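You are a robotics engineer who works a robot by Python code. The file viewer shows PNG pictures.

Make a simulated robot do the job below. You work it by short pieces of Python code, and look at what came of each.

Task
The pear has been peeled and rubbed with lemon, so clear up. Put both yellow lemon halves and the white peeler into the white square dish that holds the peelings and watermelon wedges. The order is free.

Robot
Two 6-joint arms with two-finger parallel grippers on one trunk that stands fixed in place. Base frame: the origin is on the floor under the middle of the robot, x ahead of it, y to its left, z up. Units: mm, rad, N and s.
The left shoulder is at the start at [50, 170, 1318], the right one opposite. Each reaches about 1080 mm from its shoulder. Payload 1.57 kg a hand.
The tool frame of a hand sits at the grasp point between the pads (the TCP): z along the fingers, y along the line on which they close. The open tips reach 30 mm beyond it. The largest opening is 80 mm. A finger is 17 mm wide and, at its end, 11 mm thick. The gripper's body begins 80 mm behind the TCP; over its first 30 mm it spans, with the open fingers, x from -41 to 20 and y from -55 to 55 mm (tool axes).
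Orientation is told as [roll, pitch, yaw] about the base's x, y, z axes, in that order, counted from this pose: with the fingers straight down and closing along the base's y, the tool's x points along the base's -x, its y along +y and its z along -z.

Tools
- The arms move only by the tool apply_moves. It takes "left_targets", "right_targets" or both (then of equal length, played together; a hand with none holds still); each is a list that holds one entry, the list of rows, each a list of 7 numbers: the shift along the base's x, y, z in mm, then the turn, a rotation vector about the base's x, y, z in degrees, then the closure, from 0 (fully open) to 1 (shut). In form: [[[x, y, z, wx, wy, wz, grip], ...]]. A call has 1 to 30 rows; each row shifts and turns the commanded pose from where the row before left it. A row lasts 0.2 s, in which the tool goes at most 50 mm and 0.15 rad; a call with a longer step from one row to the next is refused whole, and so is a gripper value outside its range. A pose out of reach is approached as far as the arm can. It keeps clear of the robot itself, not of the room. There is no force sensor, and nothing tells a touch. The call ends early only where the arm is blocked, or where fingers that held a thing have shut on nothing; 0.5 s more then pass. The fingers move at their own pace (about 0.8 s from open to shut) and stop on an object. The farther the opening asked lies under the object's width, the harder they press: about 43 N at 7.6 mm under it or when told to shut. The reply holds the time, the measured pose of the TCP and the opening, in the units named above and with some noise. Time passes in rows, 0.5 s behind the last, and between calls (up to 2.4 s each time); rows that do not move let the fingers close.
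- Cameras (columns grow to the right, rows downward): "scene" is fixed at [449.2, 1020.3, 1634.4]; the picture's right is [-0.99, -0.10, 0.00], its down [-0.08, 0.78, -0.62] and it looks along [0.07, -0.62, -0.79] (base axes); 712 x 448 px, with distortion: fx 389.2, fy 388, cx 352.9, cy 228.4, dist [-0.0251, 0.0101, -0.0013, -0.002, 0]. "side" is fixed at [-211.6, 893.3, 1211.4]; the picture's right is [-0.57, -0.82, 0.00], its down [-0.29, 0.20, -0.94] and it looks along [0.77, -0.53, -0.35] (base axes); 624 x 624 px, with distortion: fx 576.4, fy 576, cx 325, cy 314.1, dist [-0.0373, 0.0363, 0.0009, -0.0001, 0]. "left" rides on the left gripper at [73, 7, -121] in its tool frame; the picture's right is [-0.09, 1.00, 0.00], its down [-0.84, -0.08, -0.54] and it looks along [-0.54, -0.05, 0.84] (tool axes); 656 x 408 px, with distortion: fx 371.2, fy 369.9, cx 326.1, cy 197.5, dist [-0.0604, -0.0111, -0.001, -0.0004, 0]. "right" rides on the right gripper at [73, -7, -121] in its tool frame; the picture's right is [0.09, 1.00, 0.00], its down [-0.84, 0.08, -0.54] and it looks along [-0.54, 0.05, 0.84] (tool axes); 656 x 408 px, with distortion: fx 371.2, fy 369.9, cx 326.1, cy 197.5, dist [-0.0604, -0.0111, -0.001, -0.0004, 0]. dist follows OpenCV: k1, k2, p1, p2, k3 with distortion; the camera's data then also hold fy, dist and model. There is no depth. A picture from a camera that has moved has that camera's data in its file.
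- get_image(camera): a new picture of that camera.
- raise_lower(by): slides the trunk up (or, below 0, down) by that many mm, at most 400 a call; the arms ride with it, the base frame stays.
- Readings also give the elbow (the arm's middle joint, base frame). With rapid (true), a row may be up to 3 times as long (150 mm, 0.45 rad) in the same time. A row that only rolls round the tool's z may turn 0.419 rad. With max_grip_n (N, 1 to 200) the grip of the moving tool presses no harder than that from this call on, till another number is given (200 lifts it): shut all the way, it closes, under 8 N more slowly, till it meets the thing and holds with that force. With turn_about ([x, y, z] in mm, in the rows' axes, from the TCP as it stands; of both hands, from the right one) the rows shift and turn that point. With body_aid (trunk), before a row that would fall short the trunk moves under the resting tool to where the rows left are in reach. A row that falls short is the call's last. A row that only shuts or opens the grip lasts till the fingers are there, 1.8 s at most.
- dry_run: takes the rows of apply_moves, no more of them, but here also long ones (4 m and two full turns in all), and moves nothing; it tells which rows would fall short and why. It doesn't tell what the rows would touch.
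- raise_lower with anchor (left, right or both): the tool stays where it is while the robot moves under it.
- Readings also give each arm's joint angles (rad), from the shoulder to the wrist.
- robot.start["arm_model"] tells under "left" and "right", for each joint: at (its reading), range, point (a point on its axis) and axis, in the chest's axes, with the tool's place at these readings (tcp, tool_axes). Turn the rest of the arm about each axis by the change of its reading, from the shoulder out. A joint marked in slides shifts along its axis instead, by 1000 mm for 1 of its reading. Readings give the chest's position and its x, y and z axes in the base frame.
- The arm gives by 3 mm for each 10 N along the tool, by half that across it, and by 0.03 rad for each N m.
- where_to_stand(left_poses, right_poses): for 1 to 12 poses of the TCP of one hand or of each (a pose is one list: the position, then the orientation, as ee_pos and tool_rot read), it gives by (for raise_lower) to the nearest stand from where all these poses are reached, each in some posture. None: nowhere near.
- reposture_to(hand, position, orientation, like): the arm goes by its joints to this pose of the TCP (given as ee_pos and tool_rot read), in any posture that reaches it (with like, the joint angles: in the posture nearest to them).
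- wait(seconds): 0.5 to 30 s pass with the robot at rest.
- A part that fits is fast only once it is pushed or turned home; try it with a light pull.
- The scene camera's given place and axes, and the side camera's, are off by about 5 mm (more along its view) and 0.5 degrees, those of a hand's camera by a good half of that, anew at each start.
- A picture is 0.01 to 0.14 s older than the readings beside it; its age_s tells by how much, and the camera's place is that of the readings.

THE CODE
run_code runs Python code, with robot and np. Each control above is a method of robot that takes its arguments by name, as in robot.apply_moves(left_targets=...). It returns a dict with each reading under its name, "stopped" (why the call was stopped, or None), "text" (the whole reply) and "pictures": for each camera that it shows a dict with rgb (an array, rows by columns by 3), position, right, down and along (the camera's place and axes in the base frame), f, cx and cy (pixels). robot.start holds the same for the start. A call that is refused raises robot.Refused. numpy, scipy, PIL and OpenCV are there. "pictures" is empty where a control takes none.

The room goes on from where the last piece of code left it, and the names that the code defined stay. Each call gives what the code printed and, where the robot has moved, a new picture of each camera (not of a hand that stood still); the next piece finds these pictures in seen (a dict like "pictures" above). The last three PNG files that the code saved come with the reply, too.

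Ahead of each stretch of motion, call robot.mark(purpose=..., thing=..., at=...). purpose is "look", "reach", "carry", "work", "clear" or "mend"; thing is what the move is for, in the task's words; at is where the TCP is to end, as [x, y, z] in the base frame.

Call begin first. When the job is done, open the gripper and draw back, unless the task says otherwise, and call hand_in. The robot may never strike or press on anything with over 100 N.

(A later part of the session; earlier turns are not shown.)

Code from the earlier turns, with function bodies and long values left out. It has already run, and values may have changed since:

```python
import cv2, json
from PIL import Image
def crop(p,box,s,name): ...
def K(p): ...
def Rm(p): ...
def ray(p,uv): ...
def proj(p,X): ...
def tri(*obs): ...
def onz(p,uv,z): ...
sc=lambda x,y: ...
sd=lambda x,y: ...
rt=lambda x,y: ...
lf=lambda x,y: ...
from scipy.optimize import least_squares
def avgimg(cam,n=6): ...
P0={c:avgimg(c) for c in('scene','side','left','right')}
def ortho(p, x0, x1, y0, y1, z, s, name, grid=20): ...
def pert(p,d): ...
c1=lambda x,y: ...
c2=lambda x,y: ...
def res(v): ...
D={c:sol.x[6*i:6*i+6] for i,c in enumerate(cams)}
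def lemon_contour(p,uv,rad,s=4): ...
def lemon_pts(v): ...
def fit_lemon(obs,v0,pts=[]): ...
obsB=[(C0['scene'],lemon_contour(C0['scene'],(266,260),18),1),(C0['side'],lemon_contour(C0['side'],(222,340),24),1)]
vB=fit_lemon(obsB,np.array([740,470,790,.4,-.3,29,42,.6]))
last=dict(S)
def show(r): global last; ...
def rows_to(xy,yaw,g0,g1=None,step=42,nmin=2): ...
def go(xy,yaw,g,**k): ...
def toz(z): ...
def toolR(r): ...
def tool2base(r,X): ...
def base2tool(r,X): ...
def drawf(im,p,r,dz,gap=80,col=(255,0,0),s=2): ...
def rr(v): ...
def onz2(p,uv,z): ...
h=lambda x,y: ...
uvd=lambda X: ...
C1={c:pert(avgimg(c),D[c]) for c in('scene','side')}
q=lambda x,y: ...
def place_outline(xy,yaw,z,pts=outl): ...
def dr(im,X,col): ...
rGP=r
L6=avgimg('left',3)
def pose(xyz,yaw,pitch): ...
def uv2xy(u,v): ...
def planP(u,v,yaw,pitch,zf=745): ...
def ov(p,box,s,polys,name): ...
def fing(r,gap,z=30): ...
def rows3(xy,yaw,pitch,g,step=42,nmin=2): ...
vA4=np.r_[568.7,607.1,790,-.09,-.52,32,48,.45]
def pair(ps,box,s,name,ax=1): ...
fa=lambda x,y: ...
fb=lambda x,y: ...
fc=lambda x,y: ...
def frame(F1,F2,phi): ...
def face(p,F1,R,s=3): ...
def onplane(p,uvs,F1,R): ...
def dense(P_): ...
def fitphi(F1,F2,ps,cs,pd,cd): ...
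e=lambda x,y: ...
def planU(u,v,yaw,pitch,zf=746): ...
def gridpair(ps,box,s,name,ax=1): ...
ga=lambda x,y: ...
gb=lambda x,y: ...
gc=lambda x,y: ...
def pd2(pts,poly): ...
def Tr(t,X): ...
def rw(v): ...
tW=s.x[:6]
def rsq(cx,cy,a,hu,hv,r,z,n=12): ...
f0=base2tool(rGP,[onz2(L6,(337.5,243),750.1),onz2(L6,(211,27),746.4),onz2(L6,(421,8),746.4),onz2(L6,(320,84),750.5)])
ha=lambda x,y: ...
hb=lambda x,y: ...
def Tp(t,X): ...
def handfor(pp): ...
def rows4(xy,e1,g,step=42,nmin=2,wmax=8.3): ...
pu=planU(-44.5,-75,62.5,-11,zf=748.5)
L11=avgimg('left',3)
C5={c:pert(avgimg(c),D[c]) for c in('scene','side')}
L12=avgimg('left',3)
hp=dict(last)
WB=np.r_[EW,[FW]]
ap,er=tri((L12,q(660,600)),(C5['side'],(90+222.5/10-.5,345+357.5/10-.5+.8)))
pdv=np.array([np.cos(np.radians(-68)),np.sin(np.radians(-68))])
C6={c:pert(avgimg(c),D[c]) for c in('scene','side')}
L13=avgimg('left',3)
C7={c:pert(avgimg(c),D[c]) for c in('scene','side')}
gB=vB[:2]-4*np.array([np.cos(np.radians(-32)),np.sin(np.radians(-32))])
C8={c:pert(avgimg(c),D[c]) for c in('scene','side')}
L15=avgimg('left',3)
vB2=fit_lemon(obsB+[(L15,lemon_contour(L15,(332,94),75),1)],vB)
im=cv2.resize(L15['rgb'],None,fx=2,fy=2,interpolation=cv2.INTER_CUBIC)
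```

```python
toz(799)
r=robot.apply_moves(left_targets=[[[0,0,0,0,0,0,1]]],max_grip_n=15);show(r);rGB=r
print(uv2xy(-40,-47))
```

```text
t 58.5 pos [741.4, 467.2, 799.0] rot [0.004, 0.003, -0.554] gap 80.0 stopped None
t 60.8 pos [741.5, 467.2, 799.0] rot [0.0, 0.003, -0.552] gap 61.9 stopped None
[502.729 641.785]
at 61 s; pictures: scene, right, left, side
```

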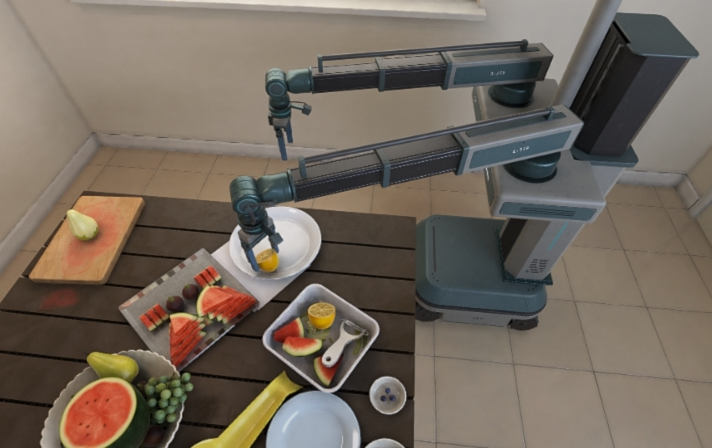

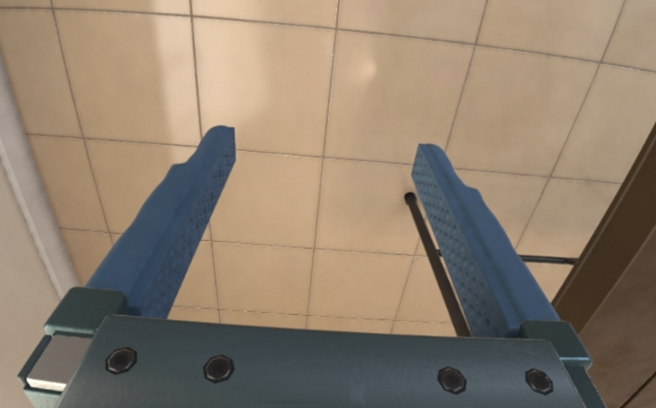

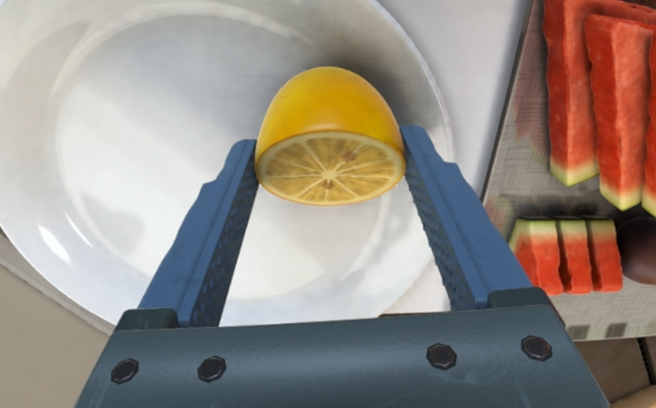

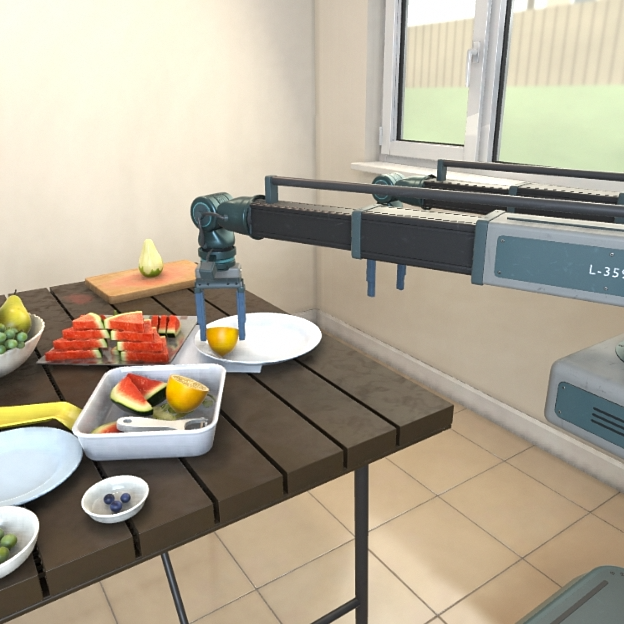

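```python
robot.mark(purpose='carry',thing='second yellow lemon half',at=[503,642,808])
toz(884)
if last['left_finger_gap']>55:
    show(robot.apply_moves(left_targets=[rows4([503,642.5],[0,0,30],1)]))
    L16=avgimg('left',3)
    hp=dict(last);hp['left_ee_pos']=np.r_[last['left_ee_pos'][:2],808]
    ov(L16,(0,0,656,408),2,fing(hp,74),'a.png')
    T=base2tool(hp,lemon_pts(vA4))
    print('finger to lemon A',np.hypot(np.maximum(np.abs(T[:,0])-8.5,0),np.maximum(np.maximum(-T[:,1]-48,31+T[:,1]),0)).min())
    LB=tool2base(hp,base2tool(rGB,lemon_pts(vB2)));print('lowest',LB[LB[:,2].argmin()],'to A',np.linalg.norm(LB[:,None,:2]-lemon_pts(vA4)[:,:2],axis=2).min())
    print([uvd(x) for f,_ in fing(hp,74) for x in f])
```

```text
t 62.4 pos [740.5, 468.1, 884.4] rot [0.001, -0.004, -0.552] gap 61.5 stopped None
t 64.7 pos [501.4, 644.2, 886.0] rot [-0.004, 0.005, 0.517] gap 61.5 stopped None
finger to lemon A 4.398247921057051
lowest [490.719 640.216 752.61 ] to A 14.846668248545216
[array([-15.1, -72.2]), array([ -5.8, -78. ]), array([  3.1, -63.5]), array([ -6.3, -57.7]), array([-78.3, -33.7]), array([-87.7, -28. ]), array([-78.9, -13.5]), array([-69.5, -19.2])]
at 65 s; pictures: scene, right, left, side, a.png
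```

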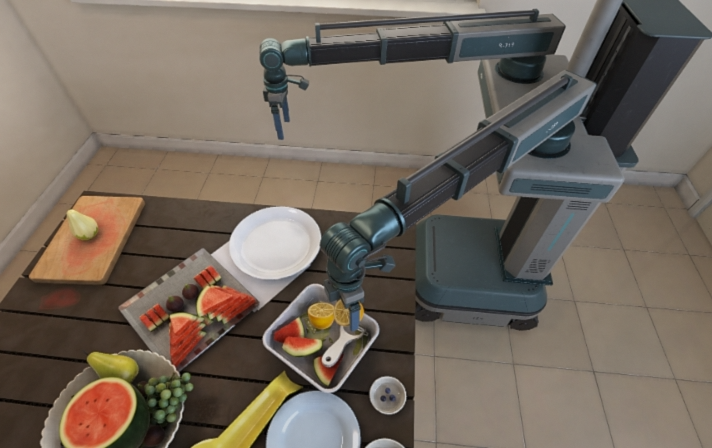

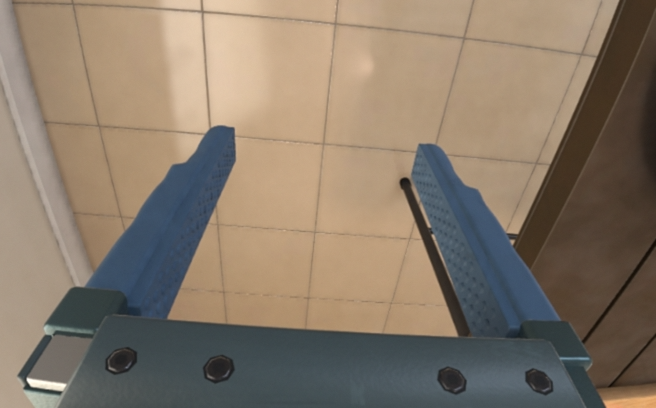

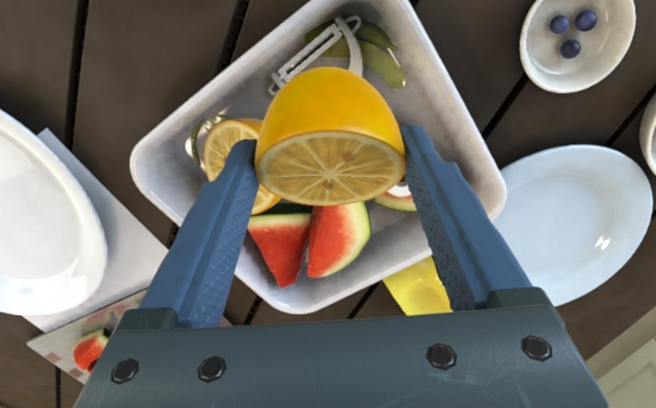

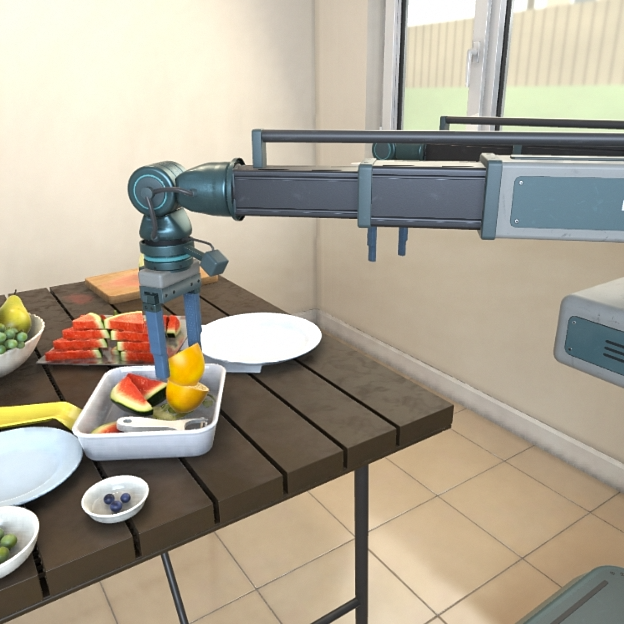

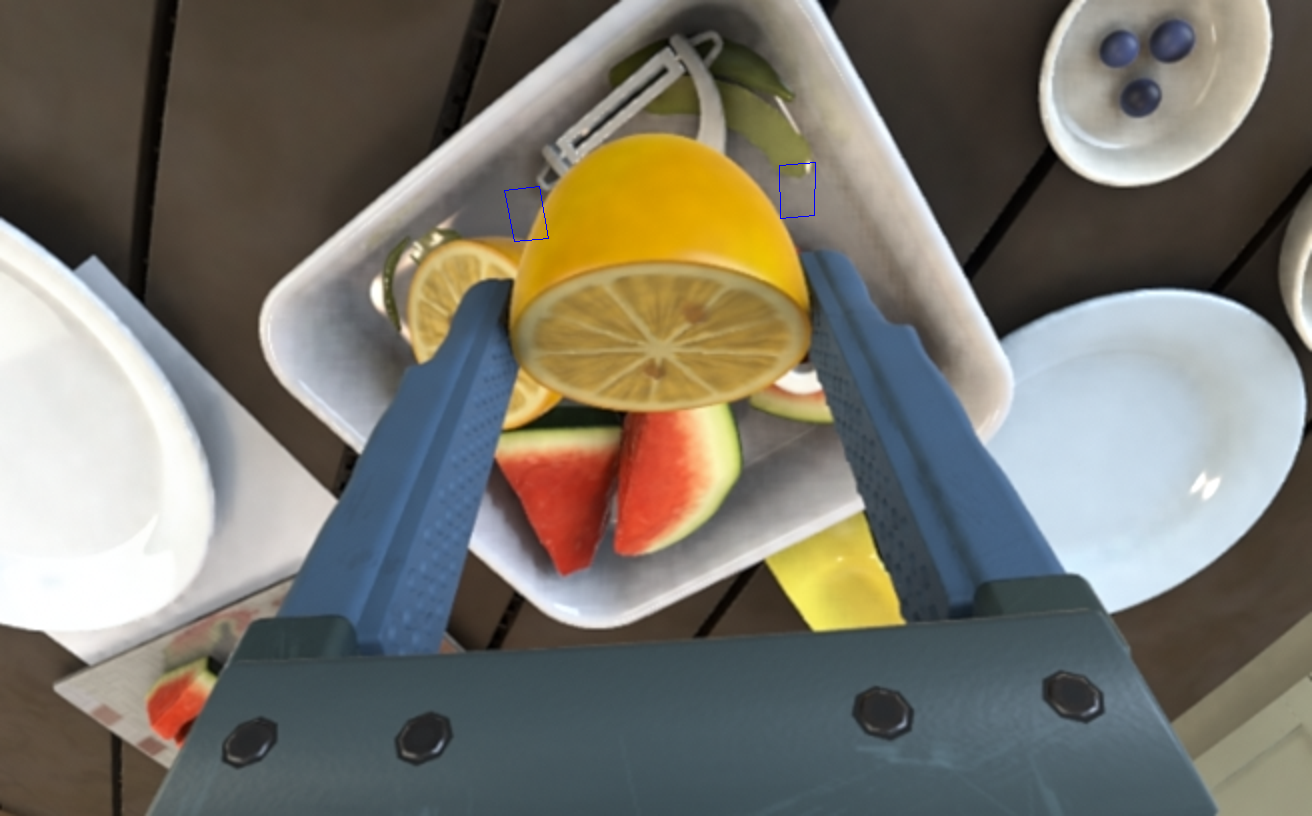

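```python
def pp_(v): return {'left_ee_pos':v[:3],'left_tool_rot':v[3:]}
o2=lambda x,y:proj(C8['scene'],[x,y,758])[0]
def rp(v):
    X=tool2base(pp_(v),f0)
    return np.r_[proj(L11,X[0])[0]-(345.5,177),proj(C8['side'],X[0])[0]-(125.5,422.5),proj(C8['scene'],X[0])[0]-o2(539.5,709.5),proj(L16,X[1])[0]-h(539,187),proj(L16,X[2])[0]-h(720,35),proj(L11,X[3])[0]-(327,40),proj(C8['scene'],X[2])[0]-o2(454,641),proj(C8['scene'],X[3])[0]-o2(504,644)]
s=least_squares(rp,np.r_[pu['left_ee_pos'],pu['left_tool_rot']],x_scale='jac');pk=pp_(s.x);print(s.x[:3],np.degrees(s.x[3:]),np.std(s.fun))
inner=base2tool(rGP,[onz2(L6,u,z) for u,z in[((250,35),750),((258,55),750),((278,72),750.5),((300,81),750.5),((322,83),750.5),((345,78),750.5),((368,60),750.5),((381,35),750),((380,16),747),((318,22),747),((255,29),747)]])
IW=tool2base(pk,dense(inner));print(tool2base(pk,inner).round(0).T)
from scipy.spatial import ConvexHull
eq=ConvexHull(LB).equations;eq=eq[eq[:,2]<-.05]
def touch(dxy):
    zb=(-(eq[:,3]+(IW[:,:2]-dxy)@eq[:,:2].T)/eq[:,2]).max(1);return 808+(IW[:,2]-zb).max()
for d in[(0,0),(2,-4),(2,-8),(0,-12),(4,-12),(-4,-12)]: print(d,touch(np.array(d)).round(1))
```

```text
[513.696 669.937 789.757] [ 5.961 -7.825 62.772] 1.0240215570593634
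[[510. 512. 509. 504. 498. 489. 478. 470. 467. 487. 508.]
 [616. 623. 632. 639. 644. 647. 646. 641. 636. 626. 616.]
 [758. 759. 761. 762. 763. 764. 764. 763. 759. 757. 755.]]
(0, 0) 818.1
(2, -4) 816.7
(2, -8) 814.8
(0, -12) 812.1
(4, -12) 813.0
(-4, -12) 812.6
at 65 s; pictures: none, as the robot has not moved
```

```python
robot.mark(purpose='carry',thing='second yellow lemon half',at=[501,635,813])
show(robot.apply_moves(left_targets=[rows4([501,634.5],[0,0,31],1)]))
toz(813)
```

```text
t 65.4 pos [502.8, 631.6, 885.5] rot [0.005, 0.005, 0.546] gap 61.5 stopped None
t 66.8 pos [502.1, 633.4, 812.4] rot [0.005, 0.007, 0.545] gap 61.5 stopped None
at 67 s; pictures: scene, right, left, side
```

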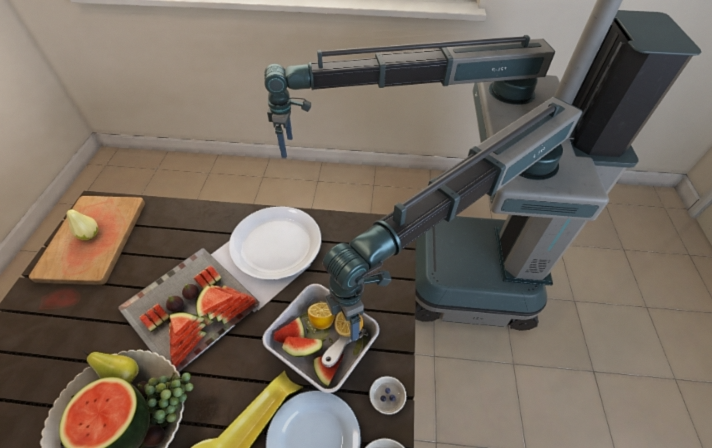

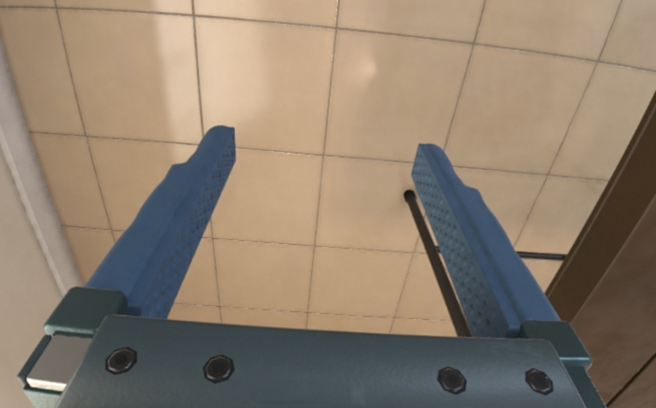

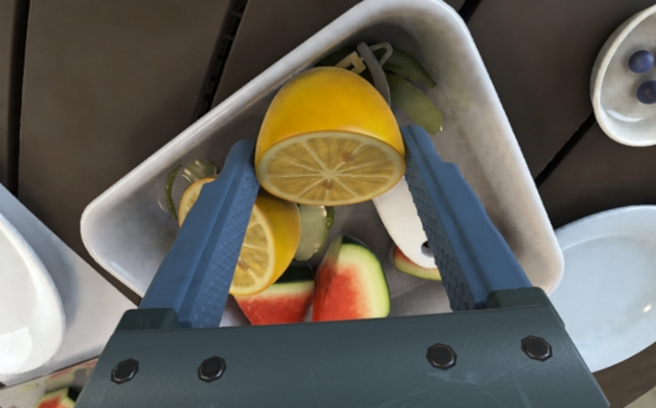

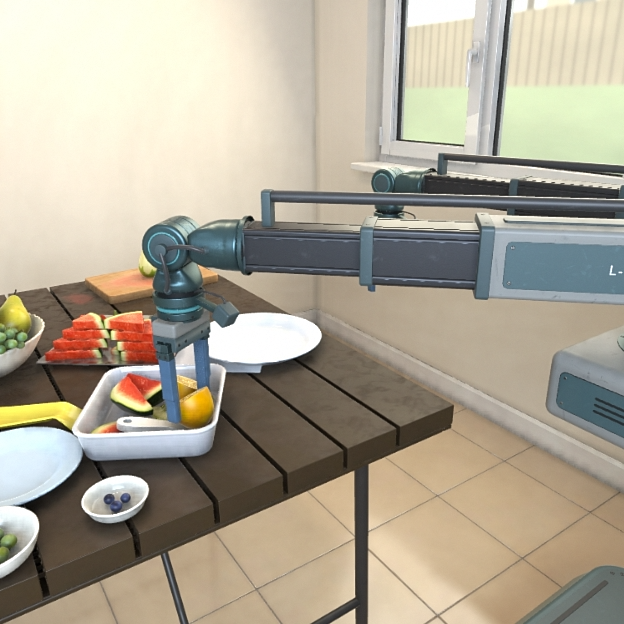

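```python
robot.mark(purpose='clear',thing='second yellow lemon half',at=[502,633,980])
show(robot.apply_moves(left_targets=[[[0,0,0,0,0,0,0.09]]]))
toz(980)
C9={c:pert(avgimg(c),D[c]) for c in('scene','side')};L17=avgimg('left',3)
crop(C9['side'],(60,345,240,470),7,'a.png')
```

```text
t 67.4 pos [501.8, 633.1, 812.4] rot [0.0, -0.003, 0.545] gap 72.5 stopped None
t 69.9 pos [503.2, 633.7, 980.2] rot [0.0, -0.003, 0.545] gap 72.5 stopped None
at 70 s; pictures: scene, right, left, side, a.png
```

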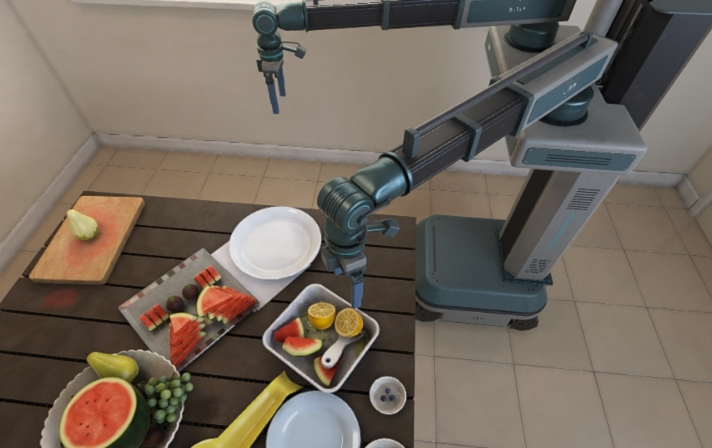

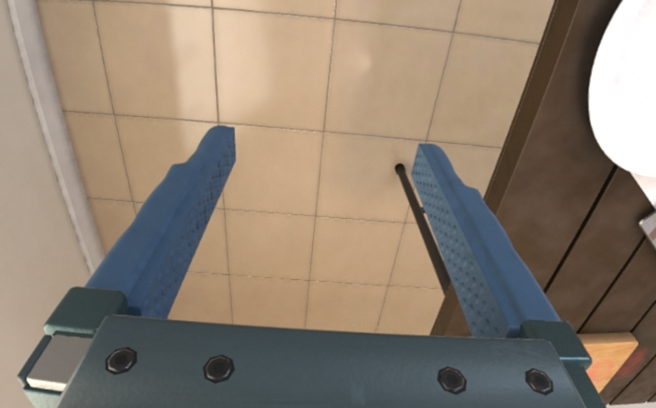

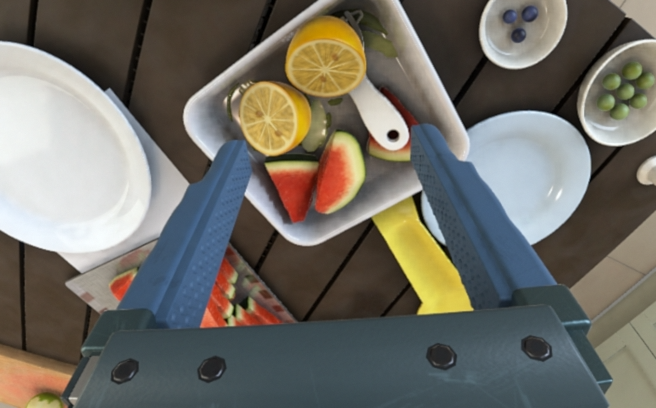

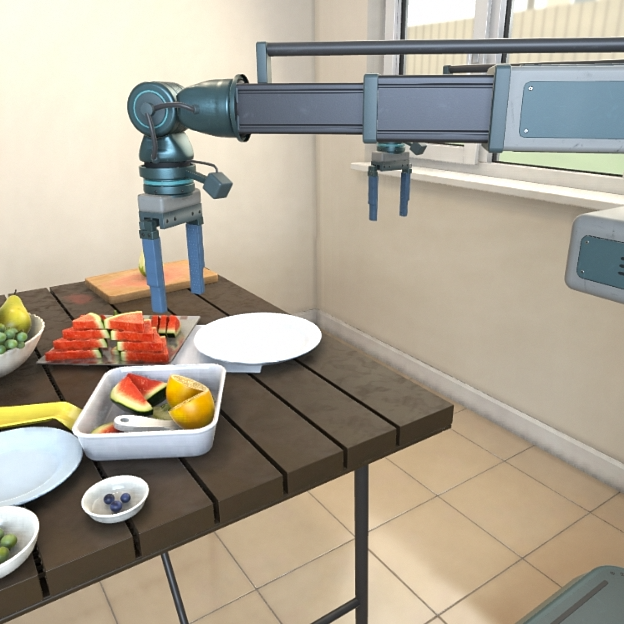

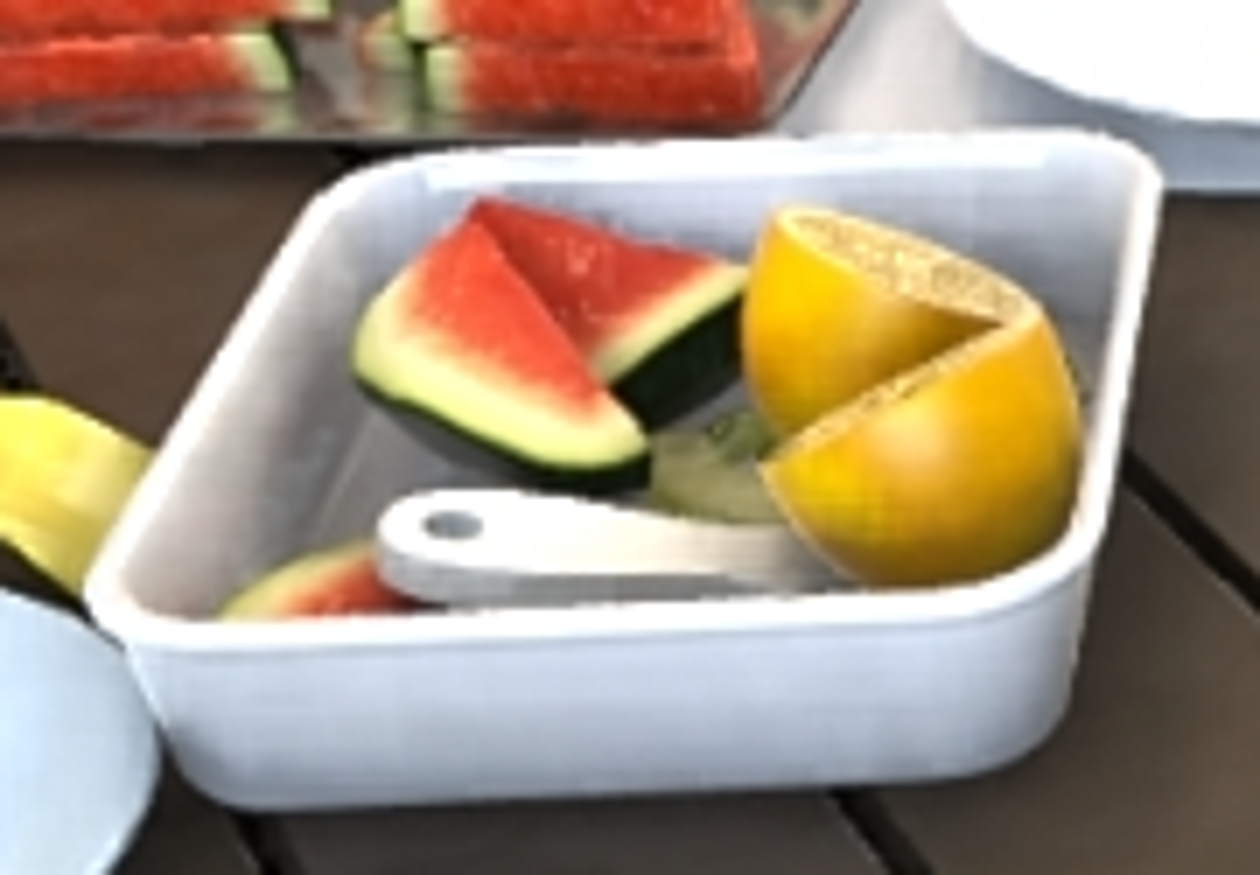

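```python
robot.wait(seconds=1.5)
C10={c:pert(avgimg(c),D[c]) for c in('scene','side')};L18=avgimg('left',3)
print('change',np.percentile(np.abs(L18['rgb'].astype(int)-L17['rgb'])[0:250,180:470].max(2),[50,99,100]))
print('B centre',tri((L18,(326,68)),(C10['scene'],(349,321)),(C10['side'],(189,400))))
pair([P0['scene'],C10['scene']],(200,195,420,420),3,'a.png')
crop(L18,(170,0,480,255),4,'b.png')
```

```text
change [ 1. 13. 41.]
B centre (array([501.2, 631.5, 798.8]), [1.6, 1.5, 1.0])
at 71 s; pictures: scene, side, a.png, b.png
```

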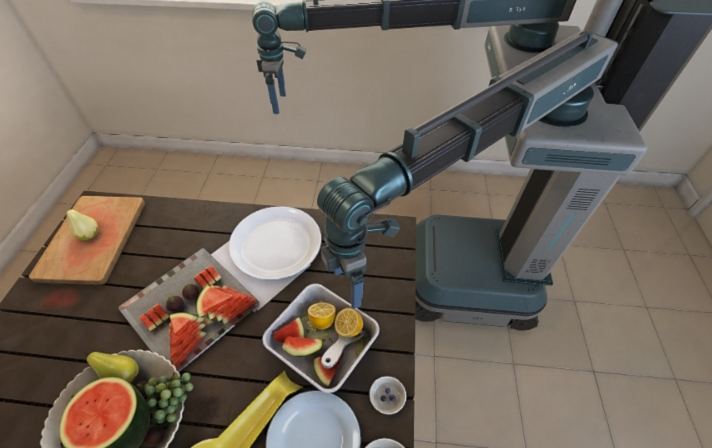

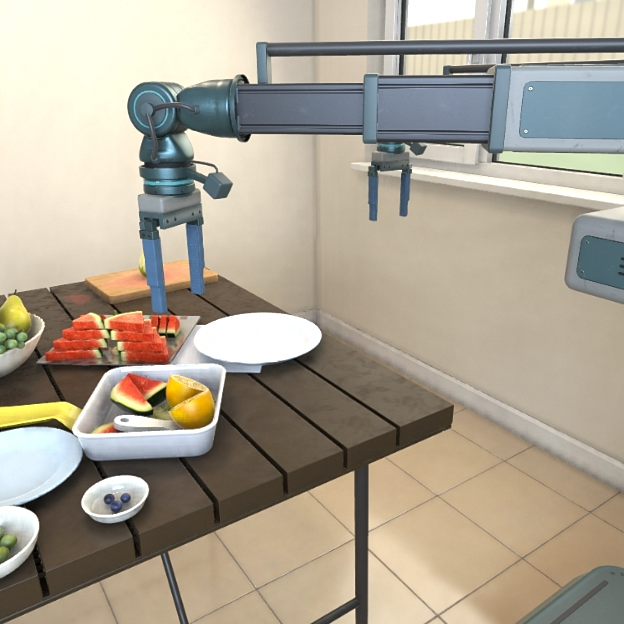

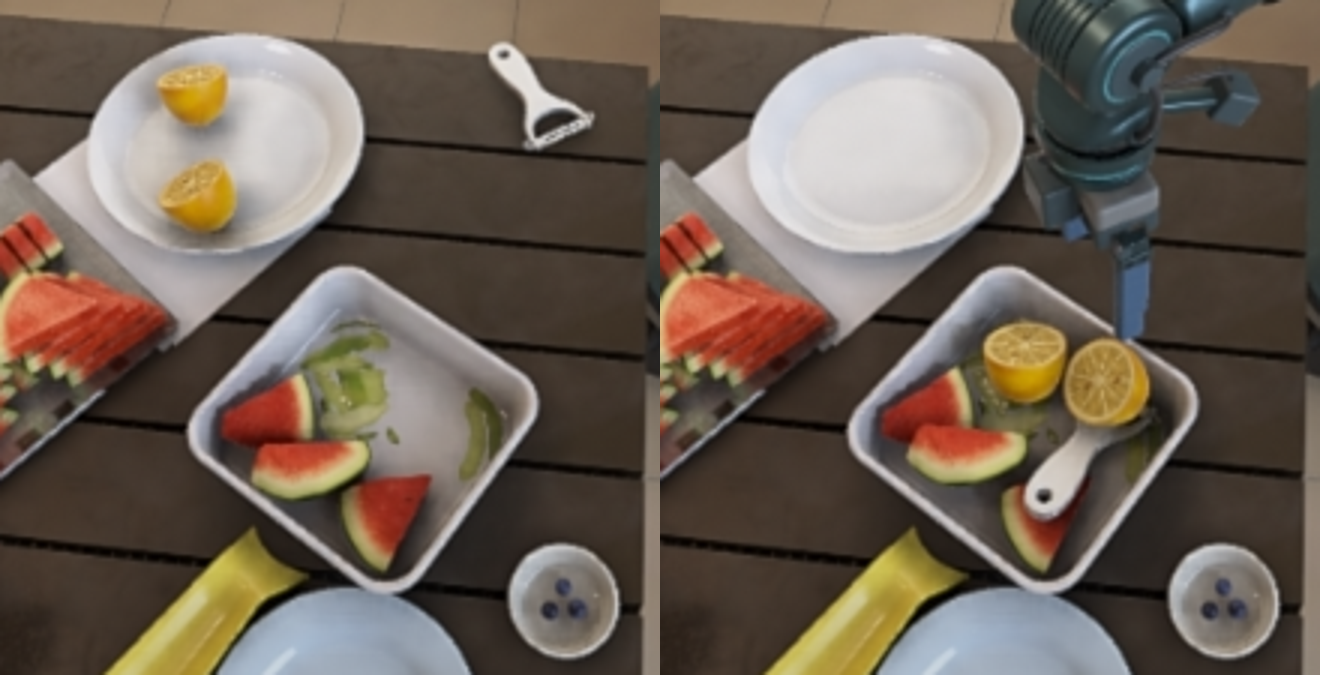

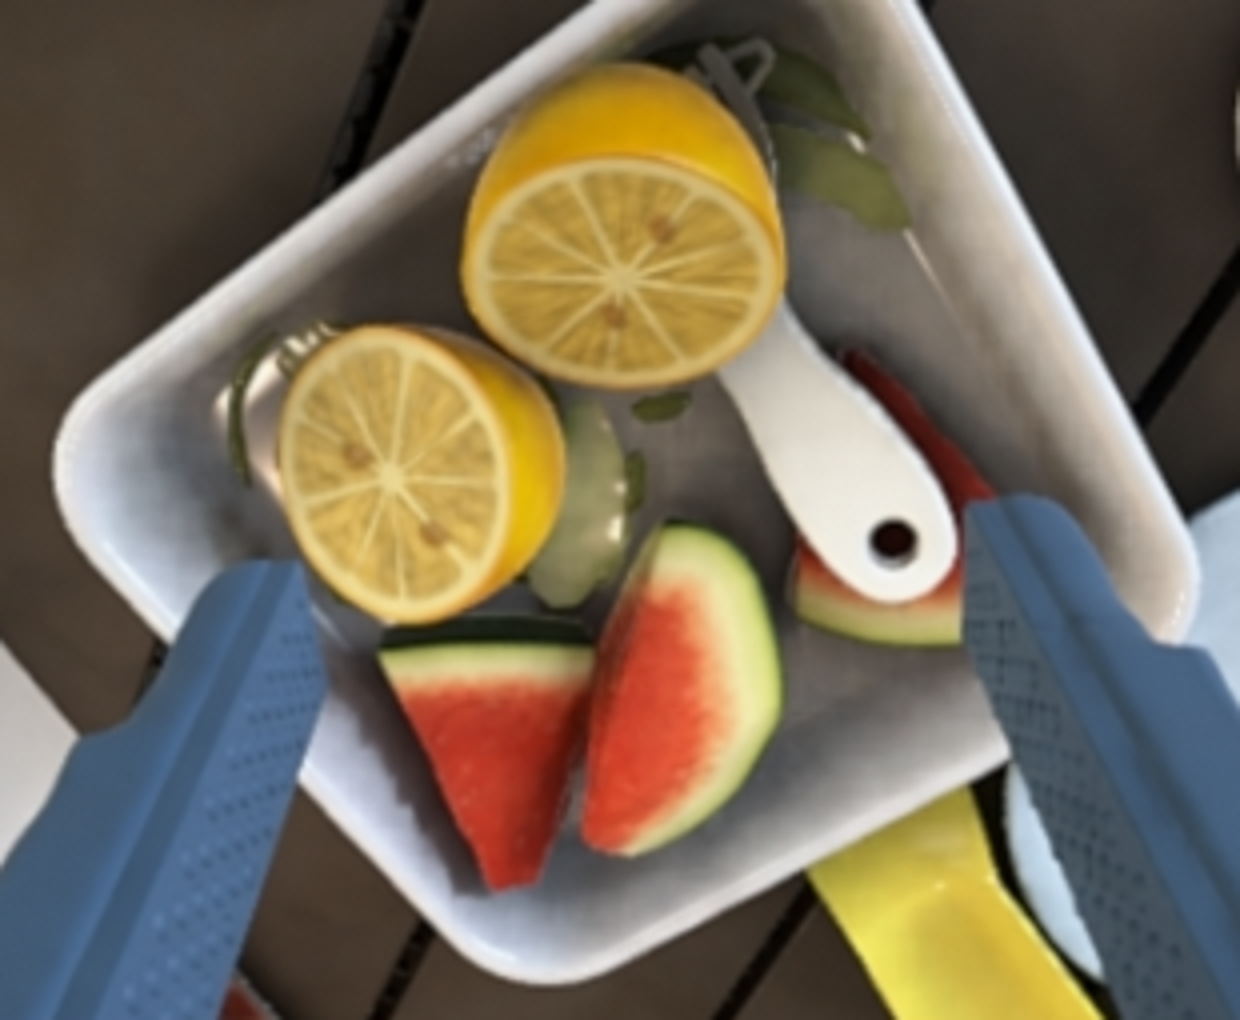

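Request:
hand_in()

```text
Handed in.
```

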